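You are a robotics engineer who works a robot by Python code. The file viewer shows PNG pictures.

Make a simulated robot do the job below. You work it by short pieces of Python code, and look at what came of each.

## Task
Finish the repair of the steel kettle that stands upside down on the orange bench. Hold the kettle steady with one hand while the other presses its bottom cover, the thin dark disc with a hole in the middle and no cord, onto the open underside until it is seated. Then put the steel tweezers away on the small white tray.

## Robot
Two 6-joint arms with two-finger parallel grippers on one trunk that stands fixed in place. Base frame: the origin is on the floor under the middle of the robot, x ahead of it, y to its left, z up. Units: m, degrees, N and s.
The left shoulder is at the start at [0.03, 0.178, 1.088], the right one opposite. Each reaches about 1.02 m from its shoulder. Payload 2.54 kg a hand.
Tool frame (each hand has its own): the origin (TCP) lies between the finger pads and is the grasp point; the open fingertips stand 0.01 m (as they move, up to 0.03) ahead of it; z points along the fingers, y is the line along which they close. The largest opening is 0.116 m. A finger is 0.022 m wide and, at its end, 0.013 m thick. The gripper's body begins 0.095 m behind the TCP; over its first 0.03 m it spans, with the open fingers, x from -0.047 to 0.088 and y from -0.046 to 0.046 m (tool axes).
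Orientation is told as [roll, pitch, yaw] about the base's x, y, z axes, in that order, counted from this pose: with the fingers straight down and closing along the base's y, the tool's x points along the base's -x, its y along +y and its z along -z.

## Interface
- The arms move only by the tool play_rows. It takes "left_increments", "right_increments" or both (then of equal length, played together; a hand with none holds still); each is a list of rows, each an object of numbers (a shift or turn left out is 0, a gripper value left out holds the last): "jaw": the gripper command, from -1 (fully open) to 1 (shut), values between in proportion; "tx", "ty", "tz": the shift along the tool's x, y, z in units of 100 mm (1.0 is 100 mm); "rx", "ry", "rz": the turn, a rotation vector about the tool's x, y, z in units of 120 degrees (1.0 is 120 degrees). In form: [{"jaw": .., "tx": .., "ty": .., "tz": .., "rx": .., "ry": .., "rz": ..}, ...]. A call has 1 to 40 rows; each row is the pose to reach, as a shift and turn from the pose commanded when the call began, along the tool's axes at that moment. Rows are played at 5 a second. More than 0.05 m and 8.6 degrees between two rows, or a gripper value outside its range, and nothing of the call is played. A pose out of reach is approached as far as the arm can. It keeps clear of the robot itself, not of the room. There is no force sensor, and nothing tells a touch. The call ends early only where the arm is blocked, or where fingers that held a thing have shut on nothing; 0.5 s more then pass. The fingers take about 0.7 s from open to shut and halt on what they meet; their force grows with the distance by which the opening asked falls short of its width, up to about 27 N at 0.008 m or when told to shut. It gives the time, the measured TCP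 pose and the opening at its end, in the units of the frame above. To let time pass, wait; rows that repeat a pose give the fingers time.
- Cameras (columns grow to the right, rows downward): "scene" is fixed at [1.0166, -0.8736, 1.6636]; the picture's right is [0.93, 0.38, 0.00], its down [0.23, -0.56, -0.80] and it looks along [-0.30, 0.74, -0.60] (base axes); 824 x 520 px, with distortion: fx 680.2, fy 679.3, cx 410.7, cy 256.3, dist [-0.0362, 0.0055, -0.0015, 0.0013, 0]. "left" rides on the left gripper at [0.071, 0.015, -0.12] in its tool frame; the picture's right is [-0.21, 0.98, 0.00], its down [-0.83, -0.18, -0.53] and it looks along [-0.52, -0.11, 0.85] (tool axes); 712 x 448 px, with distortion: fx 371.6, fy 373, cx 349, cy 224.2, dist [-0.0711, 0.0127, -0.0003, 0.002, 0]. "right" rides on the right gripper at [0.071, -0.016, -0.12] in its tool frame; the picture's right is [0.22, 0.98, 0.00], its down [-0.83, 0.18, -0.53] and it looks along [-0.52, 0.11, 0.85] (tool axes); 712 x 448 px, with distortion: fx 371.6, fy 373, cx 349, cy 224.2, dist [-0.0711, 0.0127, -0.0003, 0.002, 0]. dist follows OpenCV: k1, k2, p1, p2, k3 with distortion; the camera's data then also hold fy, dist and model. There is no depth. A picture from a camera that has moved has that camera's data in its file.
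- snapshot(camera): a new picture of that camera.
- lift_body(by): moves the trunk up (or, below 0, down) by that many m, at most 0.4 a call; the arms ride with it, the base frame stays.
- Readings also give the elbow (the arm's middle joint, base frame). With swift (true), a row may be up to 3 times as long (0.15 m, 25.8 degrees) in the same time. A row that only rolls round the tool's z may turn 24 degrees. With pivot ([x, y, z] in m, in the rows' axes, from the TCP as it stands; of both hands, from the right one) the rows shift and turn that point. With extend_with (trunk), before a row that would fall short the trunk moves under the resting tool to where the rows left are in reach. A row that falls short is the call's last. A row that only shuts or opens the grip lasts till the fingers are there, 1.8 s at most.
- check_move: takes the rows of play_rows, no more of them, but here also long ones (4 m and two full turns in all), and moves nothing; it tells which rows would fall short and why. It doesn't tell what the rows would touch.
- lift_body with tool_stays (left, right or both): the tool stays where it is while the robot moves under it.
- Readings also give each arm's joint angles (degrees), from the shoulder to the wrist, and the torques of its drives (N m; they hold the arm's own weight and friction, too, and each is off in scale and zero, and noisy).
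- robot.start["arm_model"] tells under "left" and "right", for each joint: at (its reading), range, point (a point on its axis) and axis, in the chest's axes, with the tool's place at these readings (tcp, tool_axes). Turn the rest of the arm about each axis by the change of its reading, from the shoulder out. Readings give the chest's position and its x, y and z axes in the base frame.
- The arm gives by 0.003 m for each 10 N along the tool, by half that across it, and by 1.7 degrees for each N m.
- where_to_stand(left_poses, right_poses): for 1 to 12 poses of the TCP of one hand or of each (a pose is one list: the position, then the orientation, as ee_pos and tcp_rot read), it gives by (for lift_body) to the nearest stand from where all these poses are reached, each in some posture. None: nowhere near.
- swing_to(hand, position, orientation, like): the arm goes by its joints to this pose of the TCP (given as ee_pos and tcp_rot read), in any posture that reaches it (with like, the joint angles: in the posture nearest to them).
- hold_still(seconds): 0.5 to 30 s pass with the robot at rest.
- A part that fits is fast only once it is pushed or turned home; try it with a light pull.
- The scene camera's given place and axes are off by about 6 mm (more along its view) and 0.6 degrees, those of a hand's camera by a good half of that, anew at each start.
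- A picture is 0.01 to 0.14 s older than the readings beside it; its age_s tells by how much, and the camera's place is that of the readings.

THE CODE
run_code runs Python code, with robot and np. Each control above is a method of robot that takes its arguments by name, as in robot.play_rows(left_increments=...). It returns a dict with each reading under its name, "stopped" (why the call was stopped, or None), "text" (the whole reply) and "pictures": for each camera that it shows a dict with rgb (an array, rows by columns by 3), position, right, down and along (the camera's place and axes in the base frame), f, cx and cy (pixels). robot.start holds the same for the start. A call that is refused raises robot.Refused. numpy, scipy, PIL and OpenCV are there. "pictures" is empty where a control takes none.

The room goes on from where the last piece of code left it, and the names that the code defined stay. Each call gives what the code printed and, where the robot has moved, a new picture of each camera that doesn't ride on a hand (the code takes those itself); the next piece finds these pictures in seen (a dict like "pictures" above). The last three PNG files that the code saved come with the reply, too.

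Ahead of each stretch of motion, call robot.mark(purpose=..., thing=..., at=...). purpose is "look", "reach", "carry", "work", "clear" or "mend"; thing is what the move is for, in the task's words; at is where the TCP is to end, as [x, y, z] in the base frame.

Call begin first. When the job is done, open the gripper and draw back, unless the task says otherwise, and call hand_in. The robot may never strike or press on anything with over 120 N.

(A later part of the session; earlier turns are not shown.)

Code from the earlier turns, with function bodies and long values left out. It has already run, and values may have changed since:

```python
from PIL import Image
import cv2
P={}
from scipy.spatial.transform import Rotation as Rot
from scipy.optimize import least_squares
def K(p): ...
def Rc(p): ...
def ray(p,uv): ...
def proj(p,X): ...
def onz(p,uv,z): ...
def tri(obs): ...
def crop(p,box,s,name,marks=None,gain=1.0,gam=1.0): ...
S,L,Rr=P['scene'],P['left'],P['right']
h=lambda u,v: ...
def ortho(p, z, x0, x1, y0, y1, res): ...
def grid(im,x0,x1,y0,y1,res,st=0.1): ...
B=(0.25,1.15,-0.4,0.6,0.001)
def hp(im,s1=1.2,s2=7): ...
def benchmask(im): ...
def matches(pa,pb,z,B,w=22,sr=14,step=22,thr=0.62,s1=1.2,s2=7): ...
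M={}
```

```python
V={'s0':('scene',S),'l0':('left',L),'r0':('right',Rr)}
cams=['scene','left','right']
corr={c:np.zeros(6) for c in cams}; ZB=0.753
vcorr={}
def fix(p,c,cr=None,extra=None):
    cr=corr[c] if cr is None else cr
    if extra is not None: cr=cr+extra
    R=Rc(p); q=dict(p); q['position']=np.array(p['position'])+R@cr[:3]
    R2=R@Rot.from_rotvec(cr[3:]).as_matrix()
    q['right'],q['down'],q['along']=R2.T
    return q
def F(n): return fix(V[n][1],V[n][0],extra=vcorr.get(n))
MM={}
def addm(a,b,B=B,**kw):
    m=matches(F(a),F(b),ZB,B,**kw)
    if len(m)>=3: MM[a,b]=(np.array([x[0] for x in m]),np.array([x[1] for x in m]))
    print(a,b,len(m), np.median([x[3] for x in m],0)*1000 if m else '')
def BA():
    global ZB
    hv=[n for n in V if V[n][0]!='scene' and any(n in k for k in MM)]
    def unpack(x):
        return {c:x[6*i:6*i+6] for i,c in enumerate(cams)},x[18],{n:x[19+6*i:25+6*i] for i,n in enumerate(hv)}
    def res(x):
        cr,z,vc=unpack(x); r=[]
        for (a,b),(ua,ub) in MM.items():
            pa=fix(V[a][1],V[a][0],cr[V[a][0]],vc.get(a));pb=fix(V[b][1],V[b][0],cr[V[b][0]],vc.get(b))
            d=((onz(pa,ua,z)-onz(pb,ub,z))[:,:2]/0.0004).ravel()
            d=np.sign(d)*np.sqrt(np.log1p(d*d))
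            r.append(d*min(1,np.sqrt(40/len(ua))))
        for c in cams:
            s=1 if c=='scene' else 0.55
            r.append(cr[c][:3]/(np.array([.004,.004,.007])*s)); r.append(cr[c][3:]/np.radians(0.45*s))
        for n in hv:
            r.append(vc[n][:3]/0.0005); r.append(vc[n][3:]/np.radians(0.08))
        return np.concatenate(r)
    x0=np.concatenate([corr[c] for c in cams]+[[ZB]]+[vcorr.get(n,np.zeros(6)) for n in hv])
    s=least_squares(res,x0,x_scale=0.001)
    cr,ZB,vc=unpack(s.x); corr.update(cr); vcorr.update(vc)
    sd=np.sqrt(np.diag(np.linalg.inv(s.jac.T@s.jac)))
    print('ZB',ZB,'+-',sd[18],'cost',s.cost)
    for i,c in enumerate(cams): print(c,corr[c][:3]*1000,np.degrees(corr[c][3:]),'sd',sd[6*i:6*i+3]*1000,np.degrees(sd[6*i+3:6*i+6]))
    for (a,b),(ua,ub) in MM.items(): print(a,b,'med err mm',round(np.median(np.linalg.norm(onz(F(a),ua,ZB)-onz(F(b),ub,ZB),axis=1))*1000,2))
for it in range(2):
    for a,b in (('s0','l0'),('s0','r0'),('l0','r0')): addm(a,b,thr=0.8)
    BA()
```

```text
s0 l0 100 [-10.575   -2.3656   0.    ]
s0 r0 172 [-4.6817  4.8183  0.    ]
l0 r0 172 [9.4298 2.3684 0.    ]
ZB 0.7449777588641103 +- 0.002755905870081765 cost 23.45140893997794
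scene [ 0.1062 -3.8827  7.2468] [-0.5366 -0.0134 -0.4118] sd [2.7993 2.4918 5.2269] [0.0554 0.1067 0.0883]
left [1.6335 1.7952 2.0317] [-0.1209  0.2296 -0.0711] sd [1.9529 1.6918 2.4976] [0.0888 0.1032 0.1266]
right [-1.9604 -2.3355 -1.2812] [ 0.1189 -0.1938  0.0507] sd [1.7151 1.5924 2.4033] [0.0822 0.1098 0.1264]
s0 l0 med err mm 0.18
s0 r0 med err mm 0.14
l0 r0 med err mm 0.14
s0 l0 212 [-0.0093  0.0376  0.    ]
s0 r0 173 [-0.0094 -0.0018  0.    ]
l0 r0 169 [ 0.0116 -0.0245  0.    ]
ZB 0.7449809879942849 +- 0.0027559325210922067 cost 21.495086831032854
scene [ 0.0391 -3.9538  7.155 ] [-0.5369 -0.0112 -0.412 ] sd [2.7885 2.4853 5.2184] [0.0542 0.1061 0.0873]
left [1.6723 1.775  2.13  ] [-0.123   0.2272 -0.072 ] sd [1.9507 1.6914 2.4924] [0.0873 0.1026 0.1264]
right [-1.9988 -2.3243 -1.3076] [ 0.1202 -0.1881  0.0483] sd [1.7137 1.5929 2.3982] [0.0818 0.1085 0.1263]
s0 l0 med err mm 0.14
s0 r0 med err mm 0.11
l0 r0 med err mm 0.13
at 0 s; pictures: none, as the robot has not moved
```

```python
S,L,Rr=F('s0'),F('l0'),F('r0')
def c2p(box,s,pts): return np.array([[box[0]+x/s-.5,box[1]+y/s-.5] for x,y in pts])
# disc dots
bS=(380,390);bR=(240,250)
dS=c2p(bS,8,[(291,245),(717,318),(435,590)]); dR=c2p(bR,8,[(586,289),(595,604),(218,441)])
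D=np.array([tri([(S,a),(Rr,b)])[0] for a,b in zip(dS,dR)]); print(D,D.mean(0),np.linalg.norm(D-D.mean(0),axis=1))
from scipy.ndimage import map_coordinates
def edgepts(p,c,r,z,angs,dr=0.004,sign=0,thr=6,ch=None):
    g=p['rgb'].astype(float); g=g.mean(2) if ch is None else g@np.array(ch)
    out=[]
    for a in np.radians(angs):
        rs=np.linspace(r-dr,r+dr,81)
        uv=proj(p,np.c_[c[0]+rs*np.cos(a),c[1]+rs*np.sin(a),np.full(81,z)])
        v=map_coordinates(g,[uv[:,1],uv[:,0]],order=3,mode='nearest') if False else cv2.remap(g.astype(np.float32),uv[None,:,0].astype(np.float32),uv[None,:,1].astype(np.float32),cv2.INTER_CUBIC)[0]
        st=np.linalg.norm(uv[1]-uv[0])
        from scipy.ndimage import gaussian_filter1d
        d=gaussian_filter1d(v.astype(float),max(0.5/st,1),order=1,mode='nearest')/st
        d=np.abs(d) if sign==0 else d*sign
        i=d.argmax()
        if d[i]>thr and 2<i<78: out.append(uv[i])
    return np.array(out)
def fitc(obs,x0,z=None):
    def res(x):
        zz=x[3] if z is None else z
        return np.concatenate([np.linalg.norm(onz(p,uv,zz)[:,:2]-x[:2],axis=1)-x[2] for p,uv in obs])*1000
    s=least_squares(res,x0 if z is None else x0[:3],loss='soft_l1',f_scale=0.3,x_scale=0.001)
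    return s.x,np.median(abs(s.fun)),len(s.fun)
def circ(c,r,z,n=72): a=np.linspace(0,2*np.pi,n,endpoint=False); return np.c_[c[0]+r*np.cos(a),c[1]+r*np.sin(a),np.full(n,z)]
dc=D.mean(0)
# far sides = top edge ; near sides = bottom edge
eS=edgepts(S,dc,0.067,dc[2],np.arange(30,190,5),sign=1); eR=edgepts(Rr,dc,0.067,dc[2],np.arange(-80,80,5),sign=1)
print('top',fitc([(S,eS),(Rr,eR)],[*dc[:2],.067,dc[2]]), fitc([(S,eS),(Rr,eR)],[*dc[:2],.067],z=dc[2]))
nS=edgepts(S,dc,0.067,ZB,np.arange(-140,10,5),sign=1); nR=edgepts(Rr,dc,0.067,ZB,np.arange(100,260,5),sign=1)
print('bot',fitc([(S,nS),(Rr,nR)],[*dc[:2],.067,dc[2]]),fitc([(S,nS),(Rr,nR)],[*dc[:2],.067],z=ZB))
hS=edgepts(S,dc,0.016,dc[2],np.arange(-160,20,8),sign=-1); hR=edgepts(Rr,dc,0.016,dc[2],np.arange(90,270,8),sign=-1)
print('hole top',fitc([(S,hS),(Rr,hR)],[*dc[:2],.017],z=dc[2]))
hS=edgepts(S,dc,0.016,ZB,np.arange(20,200,8),sign=-1); hR=edgepts(Rr,dc,0.016,ZB,np.arange(-90,90,8),sign=-1)
print('hole bot',fitc([(S,hS),(Rr,hR)],[*dc[:2],.017],z=ZB))
# kettle outer rim top
kS=c2p((300,190),6,[(212,270),(235,205),(290,160),(380,126),(470,118),(560,128),(640,160),(695,210),(713,255)])
kL=c2p((10,120),4,[(182,520),(200,430),(250,378),(330,346),(400,341),(500,358),(600,405),(200,590),(240,650),(280,693),(700,812),(760,778),(798,725)])
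kR=c2p((420,150),4,[(200,830),(260,878),(330,900),(420,906),(755,752),(790,695),(803,630)])
kc,e,n=fitc([(S,kS),(L,kL),(Rr,kR)],[0.57,0.04,0.07,0.96]);print(kc,e)
for nm,pp,kk in (('S',S,kS),('L',L,kL),('R',Rr,kR)): print(nm,fitc([(pp,kk)],kc,z=kc[3]))
print('lugA',tri([(S,c2p((300,190),6,[(588,197)])[0]),]+[(Rr,c2p((420,150),4,[(226,768)])[0])]))
print('lugB',tri([(S,c2p((300,190),6,[(240,293)])[0]),(L,c2p((10,120),4,[(325,378)])[0])]))
for z in (0.94,0.945,0.95,0.955,0.96):
    for nm,pp,uv in (('SlugA',S,c2p((300,190),6,[(588,197)])[0]),('Rlug',Rr,c2p((420,150),4,[(226,768)])[0]),('Llug',L,c2p((10,120),4,[(325,378)])[0]),('conn',S,c2p((300,190),6,[(461,263)])[0])):
        X=onz(pp,uv,z)[:2]-kc[:2]; print(z,nm,np.round(np.hypot(*X),4),np.round(np.degrees(np.arctan2(X[1],X[0]))),end=' | ')
    print()
crop(S,(300,190,460,350),6,'a.png',gam=0.5,marks=proj(S,circ(kc,kc[2],kc[3])))
crop(L,(10,120,280,340),4,'b.png',gam=0.6,marks=proj(L,circ(kc,kc[2],kc[3])))
```

```text
[[ 0.7455 -0.1829  0.7535]
 [ 0.8338 -0.1666  0.7535]
 [ 0.8038 -0.2511  0.7533]] [ 0.7943 -0.2002  0.7534] [0.0519 0.0518 0.0518]
top (array([ 0.7946, -0.2   ,  0.0673,  0.751 ]), np.float64(0.14605431533135788), 64) (array([ 0.7942, -0.2001,  0.0656]), np.float64(0.4083528372101977), 64)
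bot (array([ 0.7945, -0.2001,  0.069 ,  0.7452]), np.float64(0.11346381183835463), 62) (array([ 0.7945, -0.2001,  0.0689]), np.float64(0.10540973877531945), 62)
hole top (array([ 0.7944, -0.1999,  0.017 ]), np.float64(0.3154363132775555), 45)
hole bot (array([ 0.7951, -0.1994,  0.0178]), np.float64(0.7154052221262641), 46)
[0.5781 0.0353 0.0757 0.9504] 0.6022174217891613
S (array([0.5774, 0.0356, 0.0748]), np.float64(0.13445335655851154), 9)
L (array([0.5776, 0.0356, 0.0756]), np.float64(0.39763991601018955), 13)
R (array([0.5772, 0.0353, 0.0774]), np.float64(0.18405653286630852), 7)
lugA (array([0.6184, 0.0004, 0.9712]), [array([-8.5, 16.1]), array([22.5, 25.7])])
lugB (array([0.5145, 0.0138, 0.9331]), [array([0.8, 0. ]), array([-1.3, -0.9])])
0.94 SlugA 0.0596 74.0 | 0.94 Rlug 0.0645 -50.0 | 0.94 Llug 0.0667 -168.0 | 0.94 conn 0.0111 118.0 | 
0.945 SlugA 0.0542 69.0 | 0.945 Rlug 0.0642 -55.0 | 0.945 Llug 0.0678 -172.0 | 0.945 conn 0.0042 123.0 | 
0.95 SlugA 0.0492 63.0 | 0.95 Rlug 0.0647 -61.0 | 0.95 Llug 0.0693 -176.0 | 0.95 conn 0.0029 -74.0 | 
0.955 SlugA 0.045 56.0 | 0.955 Rlug 0.0657 -67.0 | 0.955 Llug 0.0712 -180.0 | 0.955 conn 0.0099 -67.0 | 
0.96 SlugA 0.0415 48.0 | 0.96 Rlug 0.0674 -72.0 | 0.96 Llug 0.0733 176.0 | 0.96 conn 0.0169 -66.0 |
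at 0 s; pictures: a.png, b.png
```

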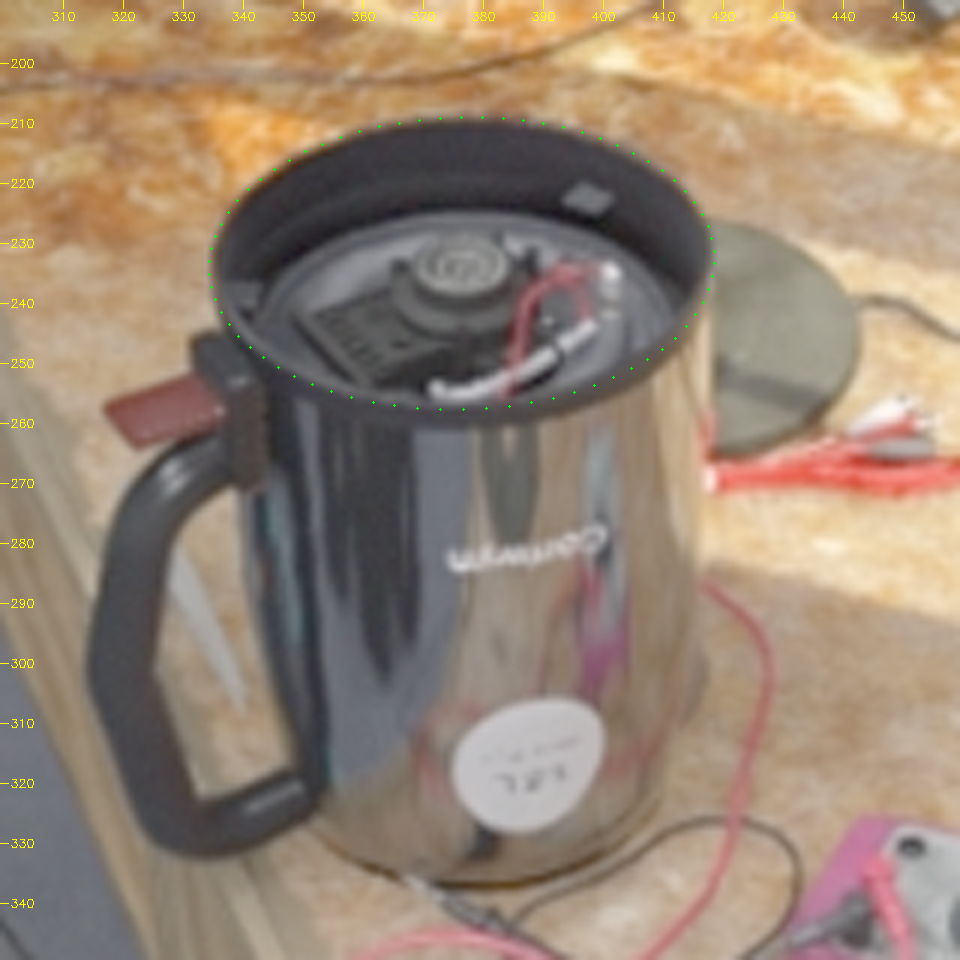

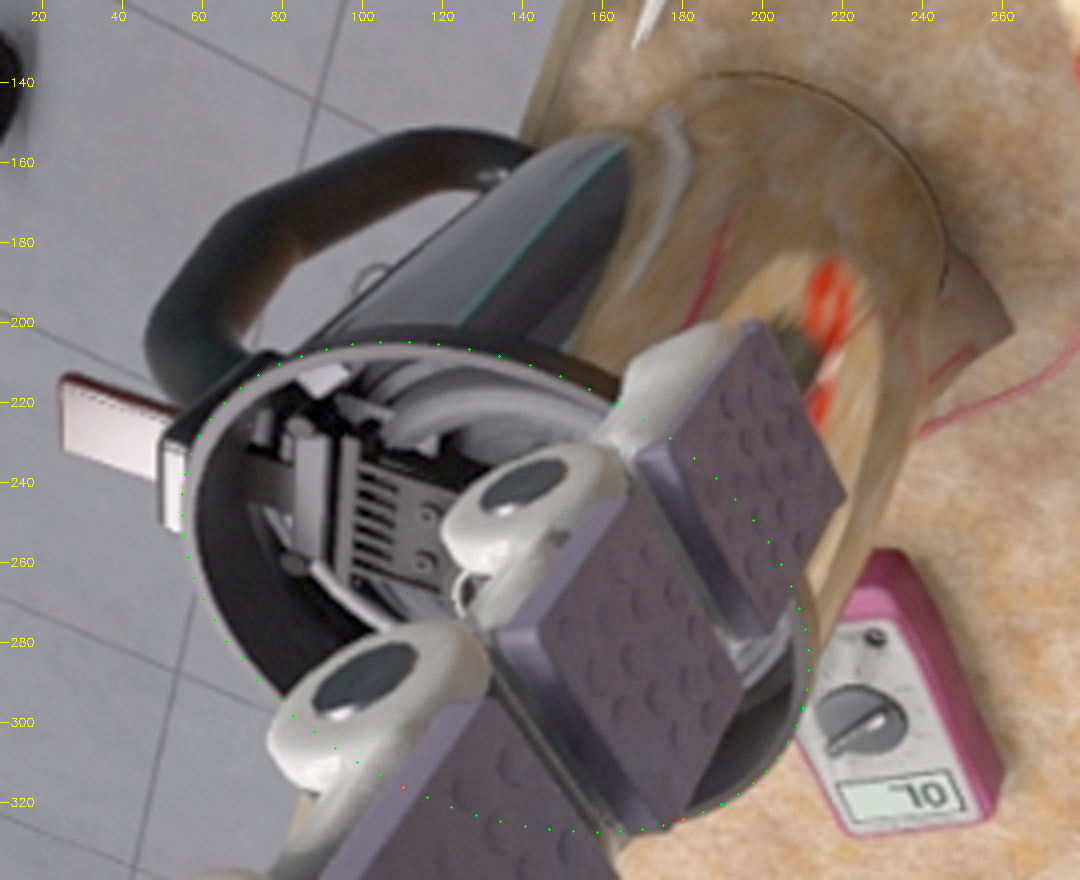

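```python
# switch lever corners
a1=tri([(S,c2p((300,190),6,[(103,405)])[0]),(L,c2p((10,120),4,[(60,383)])[0])]); a2=tri([(S,c2p((300,190),6,[(131,440)])[0]),(L,c2p((10,120),4,[(64,450)])[0])])
print(a1,a2); mid=(a1[0]+a2[0])/2; ha=np.arctan2(*(mid[:2]-kc[:2])[::-1]); print('angle',np.degrees(ha),np.linalg.norm(mid[:2]-kc[:2]))
def onplane(p,uv,p0,n):
    d=ray(p,uv);o=p['position'];return o+d*(((p0-o)@n)/(d@n))[...,None]
hu=np.array([np.cos(ha),np.sin(ha),0]);hn=np.array([-hu[1],hu[0],0]);k0=np.array([*kc[:2],0])
for nm,p,uv in (('S',S,c2p((300,190),6,[(220,460),(170,485),(140,550),(122,665),(170,810),(215,830),(300,795)])),('L',L,c2p((10,120),4,[(205,385),(185,330),(260,230),(340,190),(430,158),(500,168)])),('R',Rr,c2p((420,150),4,[(88,100),(110,170),(165,270),(215,355)]))):
    X=onplane(p,uv,k0,hn); print(nm,np.c_[(X-k0)@hu,X[:,2]].round(3).tolist())
# body base circle
bS_=c2p((300,190),6,[(335,848),(400,878),(470,886),(540,880),(620,845)]); bL=c2p((10,120),4,[(710,76),(760,73),(830,93),(900,150),(940,220),(945,270)]); bR_=c2p((420,150),4,[(200,140),(260,126),(320,128)])
print(fitc([(S,bS_),(L,bL),(Rr,bR_)],[.578,.035,.06,.745]))
crop(L,(150,20,250,145),8,'a.png')
crop(Rr,(480,95,620,190),8,'b.png')
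crop(L,(330,280,420,360),10,'c.png',gam=2)
```

```text
(array([ 0.5022, -0.0525,  0.9334]), [array([0., 0.]), array([-0.1, -0. ])]) (array([ 0.5185, -0.0644,  0.9338]), [array([0.3, 0. ]), array([-0.5, -0.3])])
angle -125.8441599321087 0.11566081231018092
S [[0.084, 0.907], [0.101, 0.904], [0.113, 0.884], [0.122, 0.843], [0.111, 0.777], [0.096, 0.761], [0.066, 0.761]]
L [[0.097, 0.907], [0.114, 0.889], [0.125, 0.837], [0.12, 0.804], [0.11, 0.769], [0.091, 0.759]]
R [[0.107, 0.763], [0.124, 0.836], [0.116, 0.881], [0.107, 0.909]]
(array([0.5765, 0.0363, 0.062 , 0.7454]), np.float64(0.35234235834584116), 14)
at 0 s; pictures: a.png, b.png, c.png
```

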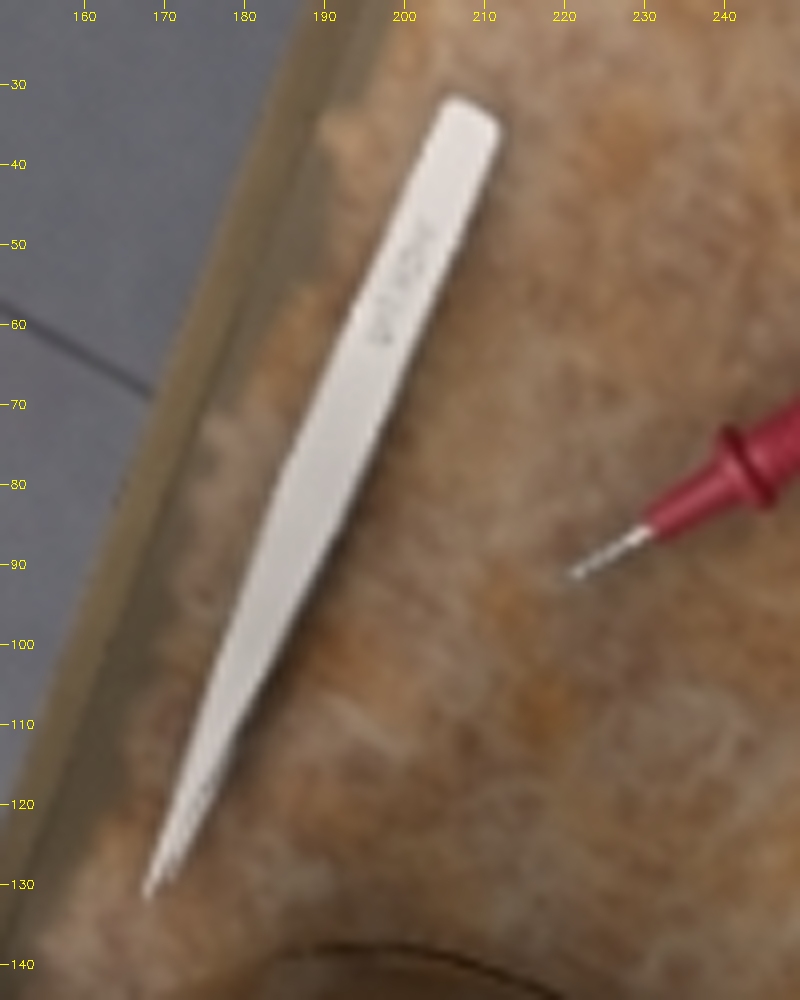

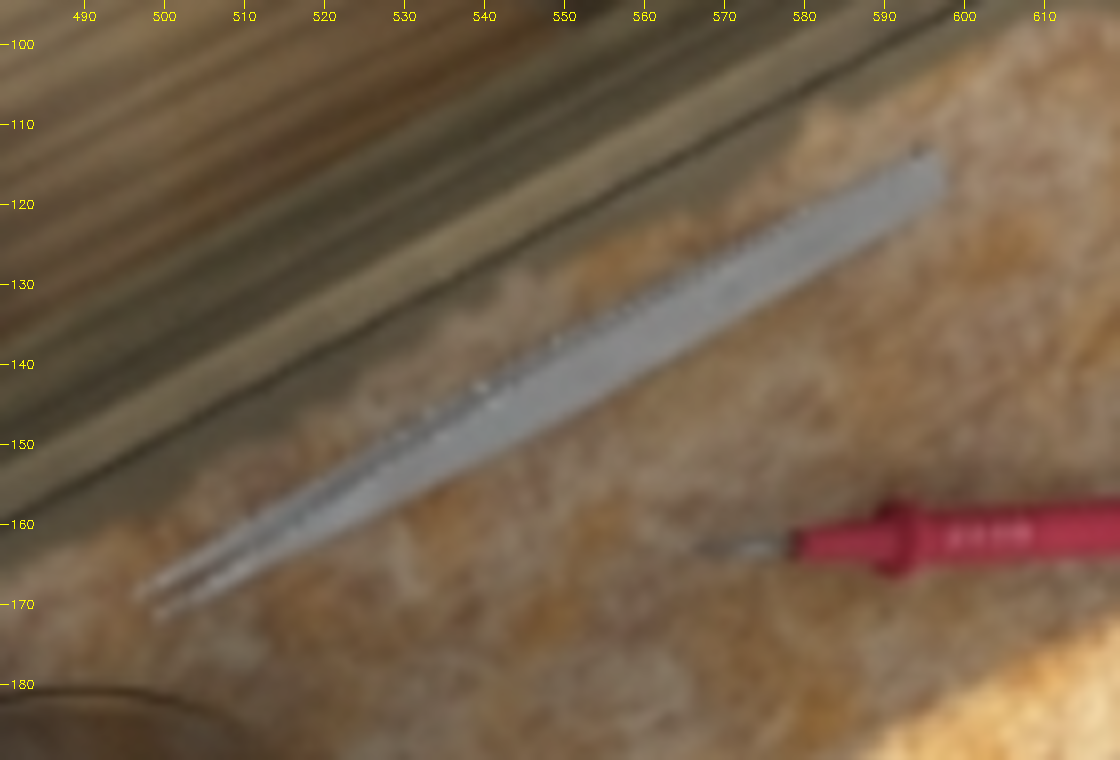

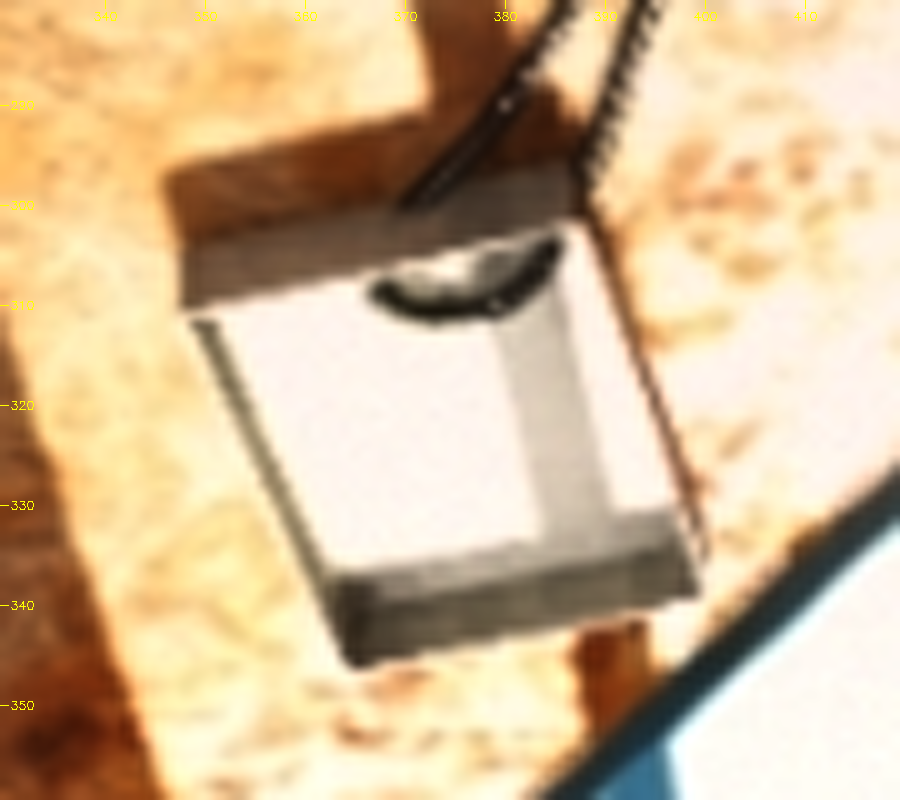

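```python
tt=tri([(L,c2p((150,20),8,[(146,898)])[0]),(Rr,c2p((480,95),8,[(153,617)])[0])]); tl=tri([(L,c2p((150,20),8,[(165,890)])[0]),(Rr,c2p((480,95),8,[(134,597)])[0])])
te1=tri([(L,c2p((150,20),8,[(448,92)])[0]),(Rr,c2p((480,95),8,[(935,144)])[0])]); te2=tri([(L,c2p((150,20),8,[(504,122)])[0]),(Rr,c2p((480,95),8,[(955,188)])[0])])
print(tt,tl,te1,te2,sep='\n'); print('len',np.linalg.norm(tt[0]-(te1[0]+te2[0])/2))
cs=c2p((500,240),8,[(287,477),(329,299),(728,382),(699,558)]); cl=c2p((330,280),10,[(180,312),(582,216),(712,605),(345,677)])
TR=np.array([tri([(S,a),(L,b)])[0] for a,b in zip(cs,cl)]); print(TR,np.linalg.norm(TR-np.roll(TR,1,0),axis=1),TR.mean(0))
R0=np.diag([-1.,1,-1])
def rpy2R(o): return Rot.from_euler('xyz',o,degrees=True).as_matrix()@R0
def R2rpy(R): return Rot.from_matrix(R@R0.T).as_euler('xyz',degrees=True)
last=robot.start
def meas(h,r=None):
    r=r or last
    return np.array(r[h+'_ee_pos']),rpy2R(r[h+'_tcp_rot'])
CMD={h:meas(h) for h in ('left','right')}
GAP={'left':0.116,'right':0.116}
def jaw(g): return float(np.clip(1-2*g/0.116,-1,1))
def rows(h,poses):
    p0,Rz=CMD[h]; out=[]
    for p,R,g in poses:
        t=Rz.T@(np.array(p)-p0)/0.1; rv=Rot.from_matrix(Rz.T@R).as_rotvec(degrees=True)/120
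        d=dict(zip(('tx','ty','tz','rx','ry','rz'),map(float,[*t,*rv])))
        if g is not None: d['jaw']=jaw(g)
        out.append(d)
    return out
for yaw in (-90,-60):
    a=np.radians(yaw+90); u=np.array([np.cos(a),np.sin(a),0])
    g=np.array([0.7945,-0.2001,0.772])-0.041*u; k=np.array([*kc[:2],0.98])-0.041*u
    R=rpy2R([0,0,yaw])
    print(robot.check_move(right_increments=rows('right',[(g+[0,0,.08],R,None),(g,R,None),(g+[-.02,0,.2],R,None),(k+[0,0,.03],R,None),(k,R,None)]))['text'])
H=k0+hu*0.122+[0,0,0.835]; print(H)
for yaw,pit in ((54,-75),(35,-75),(20,-70)):
    R=rpy2R([0,pit,yaw])
    print(yaw,R[:,2],robot.check_move(left_increments=rows('left',[(H-R[:,2]*0.07,R,None),(H,R,None)]))['text'])
```

```text
(array([0.4979, 0.0238, 0.7553]), [array([-0. , -0.1]), array([-0. ,  0.1])])
(array([0.4985, 0.0233, 0.7474]), [array([-0.1, -0.5]), array([-0.2,  0.5])])
(array([0.398 , 0.1168, 0.7469]), [array([-0. , -0.1]), array([-0.,  0.])])
(array([0.4035, 0.1235, 0.7473]), [array([-0. , -0.2]), array([-0.1,  0.2])])
len 0.13712597586294112
[[0.8549 0.1873 0.762 ]
 [0.8472 0.259  0.7631]
 [0.9505 0.2672 0.7619]
 [0.9565 0.1973 0.761 ]] [0.1021 0.0721 0.1036 0.0702] [0.9023 0.2277 0.762 ]
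every row is in reach
every row is in reach
[ 0.5066 -0.0636  0.835 ]
54 [ 0.5678  0.7815 -0.2588] every row is in reach
35 [ 0.7912  0.554  -0.2588] left hand would fall short: row 1, 2 (row 1: joint 3 at its end (1 is at the shoulder); short by 0.12 m and 21.0 degrees; the last pose is in reach with the trunk moved by -0.1 m; with extend_with the robot looks for a place from which the rows are in reach)
20 [ 0.883   0.3214 -0.342 ] left hand would fall short: row 1, 2 (row 1: joint 3 at its end (1 is at the shoulder); short by 0.127 m and 21.0 degrees; no clear posture reaches the last pose from here; it does with the tool turned by [-10.0, 28.0, 0.0] degrees about the base axes; with extend_with the robot looks for a place from which the rows are in reach)
at 0 s; pictures: scene
```

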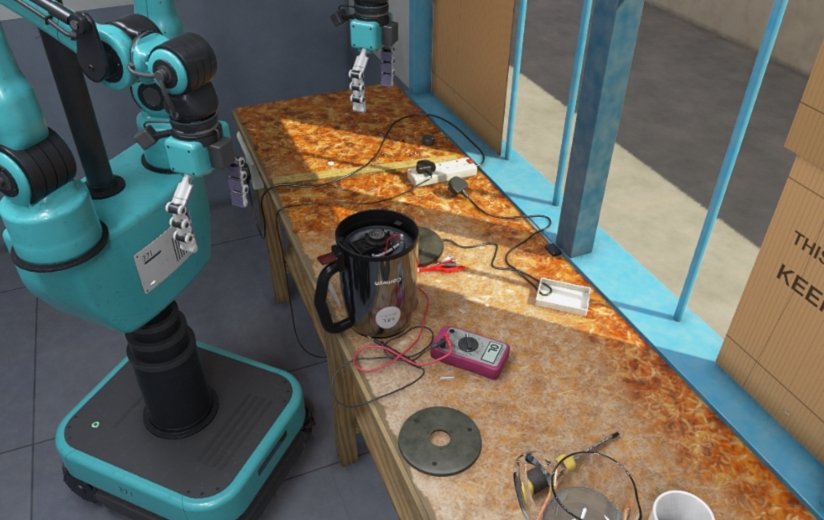

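```python
def ik(h,p,R,cz=None):
    cz=last['chest position'][2] if cz is None else cz
    sh=np.array([0.031,0.1784 if h=='left' else -0.178,cz+0.0014])
    W=np.array(p)-0.245*R[:,2]; d=W-sh; j1=np.arctan2(d[1],d[0]); u=np.array([np.cos(j1),np.sin(j1),0]);n=np.array([-u[1],u[0],0])
    r=np.hypot(*d[:2])-0.1; z=d[2]; Dd=np.hypot(r,z); L1,L2=0.3537,0.3264
    if Dd>L1+L2: return None
    b=np.arctan2(r,z); j2=b-np.arccos((L1*L1+Dd*Dd-L2*L2)/(2*L1*Dd)); j4=b+np.arccos((L2*L2+Dd*Dd-L1*L1)/(2*L2*Dd))
    tz=R[:,2]; j6=np.arccos(tz@u); j5=np.arctan2(tz@n,-tz[2])
    ax=np.cross(u,tz);ax/=np.linalg.norm(ax); j7=np.arctan2(np.cross(ax,R[:,1])@(-tz),ax@R[:,1])
    E=sh+L1*(np.sin(j2)*u+[0,0,np.cos(j2)])
    return np.degrees([j1,j2,j4,j5,j6,j7]).round(1),E.round(3),W.round(3)
print(ik('left',*CMD['left']))
for yaw in (54,40,25):
  for pit in (-80,-65,-55,-45):
    R=rpy2R([0,pit,yaw]); print(yaw,pit,ik('left',H,R),ik('left',H-R[:,2]*.06,R)[0], robot.check_move(left_increments=rows('left',[(H-R[:,2]*0.06,R,None),(H,R,None)]))['text'][:90])
R=rpy2R([0,0,-90]); print(ik('right',[0.7535,-0.2,0.772],R),ik('right',[0.537,0.035,0.98],R))
for pit in (-20,-30,-40): print(pit,ik('left',[0.89,0.228,0.78],rpy2R([0,pit,0])))
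print(ik('left',[0.44,0.08,0.775],rpy2R([0,0,-45])))
```

```text
(array([ 11.9,   5.3, 106.2,   0. ,  90.1, -11.8]), array([0.063, 0.185, 1.44 ]), array([0.467, 0.271, 1.348]))
54 -80 (array([-52.6,  74. , 160.3,  79.6, 106.4,  93. ]), array([ 0.237, -0.092,  1.185]), array([ 0.365, -0.259,  0.878])) [-58.3  73.6 156.4  79.2 112.   94.1] every row is in reach
54 -65 (array([-50.7,  64.5, 157.4,  64.3, 103.3,  96.3]), array([ 0.233, -0.069,  1.24 ]), array([ 0.376, -0.243,  0.939])) [-56.1  61.9 152.8  63.6 108.1  98.8] every row is in reach
54 -55 (array([-48.5,  58.7, 155. ,  54.4, 100.2,  97.3]), array([ 0.231, -0.048,  1.271]), array([ 0.389, -0.226,  0.976])) [-53.5  54.6 149.8  53.7 104.3 100.2] left hand would fall short: row 1, 2 (row 1: the arm would meet the other arm; short by 0.
54 -45 (array([-45.6,  53.5, 152.6,  44.6,  96.8,  96.8]), array([ 0.23 , -0.025,  1.298]), array([ 0.405, -0.204,  1.008])) [-50.1  48.2 146.6  44.1  99.9 100. ] left hand would fall short: row 1, 2 (row 1: the arm would meet the other arm; short by 0.
40 -80 (array([-53.8,  71.6, 170. ,  80. ,  93.7,  90.7]), array([ 0.229, -0.092,  1.199]), array([ 0.322, -0.219,  0.878])) [-60.6  70.2 168.2  79.8 100.4  91.9] left hand would fall short: row 1, 2 (row 1: joint 3 at its end (1 is at the shoulder); sh
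40 -65 (array([-51.5,  61.7, 165.8,  65. ,  91.4,  90.7]), array([ 0.225, -0.066,  1.255]), array([ 0.337, -0.206,  0.939])) [-57.8  57.8 162.8  64.8  97.1  93.3] every row is in reach
40 -55 (array([-49.1,  55.7, 162.4,  55. ,  89.2,  89.5]), array([ 0.223, -0.042,  1.287]), array([ 0.353, -0.193,  0.976])) [-54.8  50.3 158.3  54.9  93.9  92.7] every row is in reach
40 -45 (array([-45.9,  50.6, 158.6,  44.9,  87.1,  87.1]), array([ 0.221, -0.018,  1.312]), array([ 0.374, -0.175,  1.008])) [-50.8  43.8 153.4  45.   90.6  90.6] left hand would fall short: row 1, 2 (row 1: the arm would meet the other arm; short by 0.
25 -80 (array([-53.2,  70.8, 180.8,  79.8,  78.4,  87.9]), array([ 0.231, -0.089,  1.204]), array([ 0.288, -0.166,  0.878])) [-61.1  69.  181.6  80.   86.2  89.3] left hand would fall short: row 1, 2 (row 1: joint 3 at its end (1 is at the shoulder); sh
25 -65 (array([-50.8,  60.1, 175.2,  64.3,  77.1,  83.9]), array([ 0.225, -0.059,  1.264]), array([ 0.305, -0.157,  0.939])) [-57.9  55.3 174.2  64.8  83.6  87. ] left hand would fall short: row 1, 2 (row 1: joint 3 at its end (1 is at the shoulder); sh
25 -55 (array([-48.1,  53.6, 170.3,  53.8,  76.2,  80.1]), array([ 0.221, -0.033,  1.297]), array([ 0.325, -0.148,  0.976])) [-54.4  46.9 167.7  54.5  81.3  83.9] left hand would fall short: row 1, 2 (row 1: joint 3 at its end (1 is at the shoulder); sh
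25 -45 (array([-44.7,  48.1, 164.9,  43.2,  75.8,  75.3]), array([ 0.218, -0.007,  1.323]), array([ 0.35 , -0.137,  1.008])) [-49.9  39.9 160.6  44.   79.4  79.2] every row is in reach
(array([ -1.7,  74.6, 120.3,   0. ,  90. , -88.3]), array([ 0.372, -0.188,  1.182]), array([ 0.754, -0.2  ,  1.017])) (array([  22.8,   29. ,  121.8,    0. ,   90. , -112.8]), array([ 0.189, -0.111,  1.397]), array([0.537, 0.035, 1.225]))
-20 None
-30 (array([  3.9,  80.8, 117.7,  -2.2,  60.1,  -4.4]), array([0.379, 0.202, 1.144]), array([0.768, 0.228, 0.992]))
-40 (array([  4. ,  77. , 127.6,  -3.4,  50.1,  -5.3]), array([0.375, 0.203, 1.167]), array([0.733, 0.228, 0.968]))
(array([-13.5,  44.8, 167.3,   0. ,  90. , -31.5]), array([0.273, 0.12 , 1.338]), array([0.44, 0.08, 1.02]))
at 0 s; pictures: scene
```

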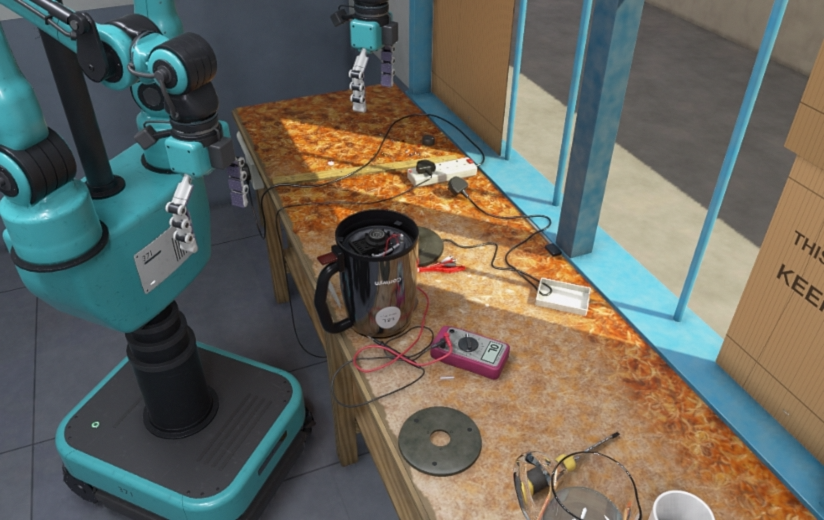

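```python
def armpts(h,p,R,cz):
    j,E,W=ik(h,p,R,cz); sh=np.array([0.031,0.1784 if h=='left' else -0.178,cz]); a=np.radians(j[0]); W1=W-0.1*np.array([np.cos(a),np.sin(a),0])
    t=np.linspace(0,1,15)[:,None]
    return np.vstack([a+(b-a)*t for a,b in ((sh,E),(E,W1),(W1,W),(W,np.array(p)-0.095*R[:,2]))])
from scipy.spatial.distance import cdist
Rk=rpy2R([0,0,-90]); pk=np.array([0.537,0.035,0.975]); pp=np.array([0.578,0.035,0.955])
sw=np.array([k0+hu*r+hn*t+[0,0,0.933] for r in np.linspace(.08,.116,5) for t in (-.01,.01)])
ket=np.vstack([circ(kc,0.062+(z-.745)/.205*.0135+.002,z) for z in np.linspace(.745,.95,15)])
def boxd(pts,p,R,lo,hi):
    q=(pts-p)@R; return np.linalg.norm(np.maximum(0,np.maximum(np.array(lo)-q,q-np.array(hi))),axis=1).min()
for dz in (0.08,0.12):
  for yaw,pit in ((54,-55),(40,-55),(30,-55),(30,-48),(20,-50),(10,-48)):
    R=rpy2R([0,pit,yaw]); cz=1.086-dz; up=np.array([0,0,dz])
    d=min(cdist(armpts('left',H,R,cz),armpts('right',q,Rk,cz)).min() for q in (pk,pp))
    t=robot.check_move(left_increments=rows('left',[(*CMD['left'],None),(H+up-R[:,2]*.06,R,None),(H+up,R,None),(H+up,R,None),(H+up,R,None)]),right_increments=rows('right',[(np.array([.72,-.1,1.0])+up,Rk,None)]*3+[(pk+up,Rk,None),(pp+up,Rk,None)]))['text']
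    print(dz,yaw,pit,ik('left',H,R,cz)[0],'armd %.3f'%d,'sw %.3f'%boxd(sw,H,R,[-.047,-.046,-.2],[.088,.046,-.095]),'swf %.3f'%boxd(sw,H,R,[-.015,-.06,-.095],[.015,.06,0]),'ket %.3f'%boxd(ket,H,R,[-.011,-.038,-.02],[.011,.038,.03]),t[:110])
for dz in (.08,.12):
    cz=1.086-dz
    print(ik('right',[0.7535,-0.2,0.772],Rk,cz),ik('right',[0.72,-0.15,1.0],Rk,cz),ik('right',[0.537,0.035,1.05],Rk,cz),ik('left',[0.44,0.08,0.775],rpy2R([0,0,-45]),cz),sep='\n')
    for pit in (-20,-25,-30,-40): print(pit,ik('left',[0.89,0.228,0.78],rpy2R([0,pit,0]),cz))
```

```text
0.08 54 -55 [-48.5  47.2 146.5  54.4 100.2  97.3] armd 0.098 sw 0.057 swf 0.069 ket 0.022 left hand would fall short: row 2, 3, 4 (row 2: the arm would meet the other arm; short by 0.059 m and 11.0 de
0.08 40 -55 [-49.1  43.1 152.7  55.   89.2  89.5] armd 0.105 sw 0.054 swf 0.067 ket 0.019 left hand would fall short: row 2, 3 (row 2: the arm would meet the other arm; short by 0.02 m and 3.0 degrees
0.08 30 -55 [-48.6  40.5 157.2  54.5  80.7  83.4] armd 0.113 sw 0.052 swf 0.066 ket 0.013 right hand would fall short: row 5 (row 5: the arm would meet the other arm; short by 0.041 m and 0.0 degrees;
0.08 30 -48 [-46.3  37.  153.1  47.2  79.9  80.8] armd 0.122 sw 0.041 swf 0.059 ket 0.015 every row is in reach
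0.08 20 -50 [-45.7  35.6 158.   47.4  71.6  73.8] armd 0.130 sw 0.042 swf 0.060 ket 0.010 every row is in reach
0.08 10 -48 [-42.7  32.6 159.8  41.5  63.2  63. ] armd 0.145 sw 0.036 swf 0.056 ket 0.008 every row is in reach
0.12 54 -55 [-48.5  41.9 141.4  54.4 100.2  97.3] armd 0.107 sw 0.057 swf 0.069 ket 0.022 left hand would fall short: row 2, 3, 4 (row 2: the arm would meet the other arm; short by 0.085 m and 16.0 de
0.12 40 -55 [-49.1  37.1 147.   55.   89.2  89.5] armd 0.120 sw 0.054 swf 0.067 ket 0.019 left hand would fall short: row 2, 3 (row 2: the arm would meet the other arm; short by 0.034 m and 6.0 degree
0.12 30 -55 [-48.6  34.  150.9  54.5  80.7  83.4] armd 0.132 sw 0.052 swf 0.066 ket 0.013 left hand would fall short: row 2 (row 2: the arm would meet the other arm; short by 0.006 m and 1.0 degrees; 
0.12 30 -48 [-46.3  30.7 146.6  47.2  79.9  80.8] armd 0.137 sw 0.041 swf 0.059 ket 0.015 every row is in reach
0.12 20 -50 [-45.7  28.7 150.9  47.4  71.6  73.8] armd 0.150 sw 0.042 swf 0.060 ket 0.010 every row is in reach
0.12 10 -48 [-42.7  25.2 152.1  41.5  63.2  63. ] armd 0.166 sw 0.036 swf 0.056 ket 0.008 every row is in reach
(array([ -1.7,  66.4, 113.8,   0. ,  90. , -88.3]), array([ 0.355, -0.188,  1.149]), array([ 0.754, -0.2  ,  1.017]))
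(array([  2.3,  48.1,  89.8,   0. ,  90. , -92.3]), array([ 0.294, -0.167,  1.244]), array([ 0.72 , -0.15 ,  1.245]))
(array([  22.8,   20.8,   97.6,    0. ,   90. , -112.8]), array([ 0.147, -0.129,  1.338]), array([0.537, 0.035, 1.295]))
(array([-13.5,  30.1, 154. ,   0. ,  90. , -31.5]), array([0.204, 0.137, 1.313]), array([0.44, 0.08, 1.02]))
-20 (array([ 3.7, 84.3, 95.6, -1.3, 70. , -3.9]), array([0.382, 0.201, 1.042]), array([0.806, 0.228, 1.01 ]))
-25 (array([  3.8,  76.1, 106. ,  -1.7,  65.1,  -4.1]), array([0.374, 0.201, 1.092]), array([0.786, 0.228, 1.002]))
-30 (array([  3.9,  72. , 112.4,  -2.2,  60.1,  -4.4]), array([0.367, 0.201, 1.117]), array([0.768, 0.228, 0.992]))
-40 (array([  4. ,  67.7, 122.2,  -3.4,  50.1,  -5.3]), array([0.357, 0.201, 1.142]), array([0.733, 0.228, 0.968]))
(array([ -1.7,  63.2, 109.7,   0. ,  90. , -88.3]), array([ 0.346, -0.188,  1.127]), array([ 0.754, -0.2  ,  1.017]))
(array([  2.3,  48.8,  82.1,   0. ,  90. , -92.3]), array([ 0.297, -0.167,  1.2  ]), array([ 0.72 , -0.15 ,  1.245]))
(array([  22.8,   20.3,   90.7,    0. ,   90. , -112.8]), array([ 0.144, -0.13 ,  1.299]), array([0.537, 0.035, 1.295]))
(array([-13.5,  23.4, 146.5,   0. ,  90. , -31.5]), array([0.167, 0.146, 1.292]), array([0.44, 0.08, 1.02]))
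-20 (array([ 3.7, 82.2, 90.9, -1.3, 70. , -3.9]), array([0.381, 0.201, 1.015]), array([0.806, 0.228, 1.01 ]))
-25 (array([  3.8,  72.9, 102.2,  -1.7,  65.1,  -4.1]), array([0.368, 0.201, 1.071]), array([0.786, 0.228, 1.002]))
-30 (array([  3.9,  68.5, 108.7,  -2.2,  60.1,  -4.4]), array([0.359, 0.201, 1.097]), array([0.768, 0.228, 0.992]))
-40 (array([  4. ,  63.6, 118.7,  -3.4,  50.1,  -5.3]), array([0.347, 0.201, 1.124]), array([0.733, 0.228, 0.968]))
at 0 s; pictures: scene
```

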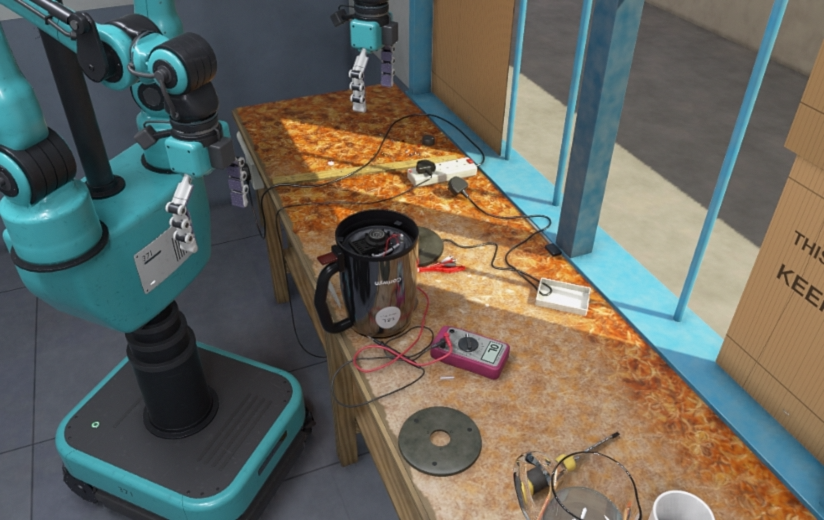

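```python
from scipy.interpolate import BSpline
from scipy.spatial.transform import Slerp
def bez(pts,s):
    pts=[np.array(p,float) for p in pts]
    while len(pts)>1: pts=[a+(b-a)*s for a,b in zip(pts,pts[1:])]
    return pts[0]
def ease(t): t=np.clip(t,0,1); return t*t*(3-2*t)
def path(h,ctrl,R1,g1,n,rspan=(0,1),gspan=(0,1),start=None):
    p0,Ra=CMD[h]; g0=GAP[h]
    if start is not None: p0,Ra,g0=start
    R1=Ra if R1 is None else R1; g1=g0 if g1 is None else g1
    sl=Slerp([0,1],Rot.from_matrix([Ra,R1])); out=[]
    ss=np.linspace(0,1,200); cp=np.array([bez([p0]+list(ctrl),s) for s in ss]); al=np.r_[0,np.cumsum(np.linalg.norm(np.diff(cp,axis=0),axis=1))]+ss*1e-9
    for i in range(1,n+1):
        t=i/n; s=np.interp(ease(t)*al[-1],al,ss)
        out.append((bez([p0]+list(ctrl),s),sl(ease((t-rspan[0])/(rspan[1]-rspan[0]))).as_matrix(),g0+(g1-g0)*np.clip((t-gspan[0])/(gspan[1]-gspan[0]),0,1)))
    return out
def play(check=False,**kw):
    global last
    a={h+'_increments':rows(h,v) for h,v in kw.items()}
    if check:
        print(robot.check_move(**a)['text']); return
    r=robot.play_rows(**a); last=r
    for h,v in kw.items():
        if r['stopped']: CMD[h]=meas(h)
        else: CMD[h]=(np.array(v[-1][0]),v[-1][1])
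        if v[-1][2] is not None: GAP[h]=v[-1][2]
        print(h,'cmd',CMD[h][0],'pos',r[h+'_ee_pos'],r[h+'_tcp_rot'],'gap',r[h+'_finger_gap'],'tq',r[h+'_joint torques'],'q',r[h+'_joint angles'])
    print('t',r['t'],'stopped',r['stopped'],'chest',r['chest position'])
    if r['stopped']: print(r['text'])
    return r
RD={}
def snap(c,n):
    r=robot.snapshot(camera=c); V[n]=(c,r['pictures'][c]); RD[n]=r if 'right_ee_pos' in r else last; return F(n)
DC=np.array([0.7945,-0.2001,0])
tg=DC+[-0.041,0,0.815]
robot.mark(purpose='reach',thing='bottom cover',at=tg.tolist())
last=robot.lift_body(by=-0.10); print(last['text'])
CMD={h:meas(h) for h in ('left','right')}
pr=path('right',[[0.72,-0.21,0.98],tg+[0,0,.10],tg],Rk,0.069,17,rspan=(0,0.95),gspan=(0.1,0.6))
play(check=True,right=pr)
```

```text
t: 1.9
left_ee_pos: [0.4676, 0.2709, 1.0045]
left_tcp_rot: [0.0, 0.1, 0.1]
left_finger_gap: 0.1159
left_joint angles: [12.0, 4.9, 0.0, 105.7, 0.0, 90.0, -11.9]
left_joint torques: [-0.09, -14.71, -0.53, -14.21, 0.01, 0.08, -0.15]
left_elbow: [0.0637, 0.1843, 1.3406]
right_ee_pos: [0.4189, -0.1935, 0.9827]
right_tcp_rot: [0.0, 0.1, -0.1]
right_finger_gap: 0.1161
right_joint angles: [2.2, -3.2, 0.0, 110.0, 0.0, 90.0, -2.3]
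right_joint torques: [-0.41, -11.24, 0.13, -11.39, 0.1, 0.05, -0.13]
right_elbow: [0.0111, -0.1764, 1.3414]
trunk travel left (down, up): [-0.036, 0.504]
chest position: [0.0027, 0.0007, 0.9864]
chest axes: [[1.0, 0.0, -0.0021], [0.0, 1.0, -0.0002], [0.0021, 0.0002, 1.0]]
every row is in reach
at 2 s; pictures: scene
```

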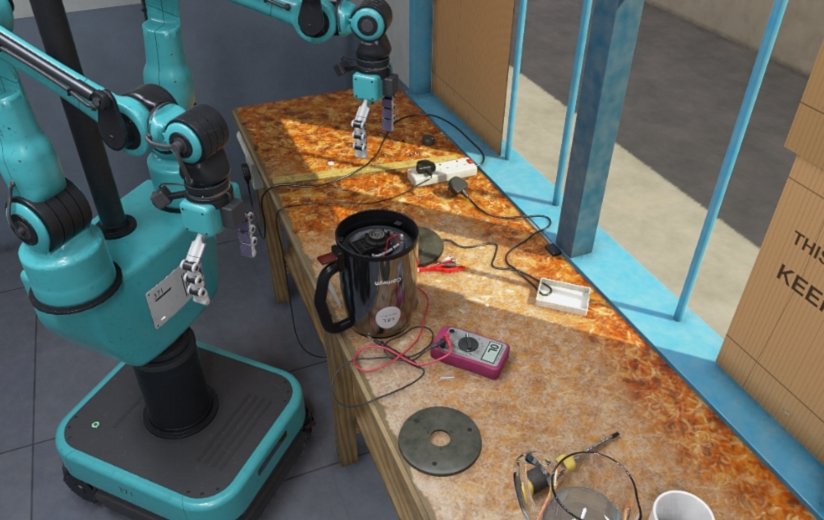

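```python
snap('left','l1');snap('right','r1');snap('scene','s1')
play(right=pr)
R2=snap('right','r2');S2=snap('scene','s2')
crop(R2,(0,0,712,448),2,'a.png');crop(S2,(350,330,500,490),6,'b.png');crop(F('l1'),(0,0,712,448),2,'c.png')
```

```text
right cmd [ 0.7535 -0.2001  0.815 ] pos [0.752, -0.1979, 0.8158] [-0.1, 0.0, -89.7] gap 0.0706 tq [0.09, -31.45, 0.15, -11.93, 0.13, 0.12, -0.18] q [1.6, 60.4, 0.0, 107.3, 0.0, 89.9, 88.2]
t 6.6 stopped None chest [0.0043, -0.0002, 0.9854]
at 7 s; pictures: scene, a.png, b.png, c.png
```

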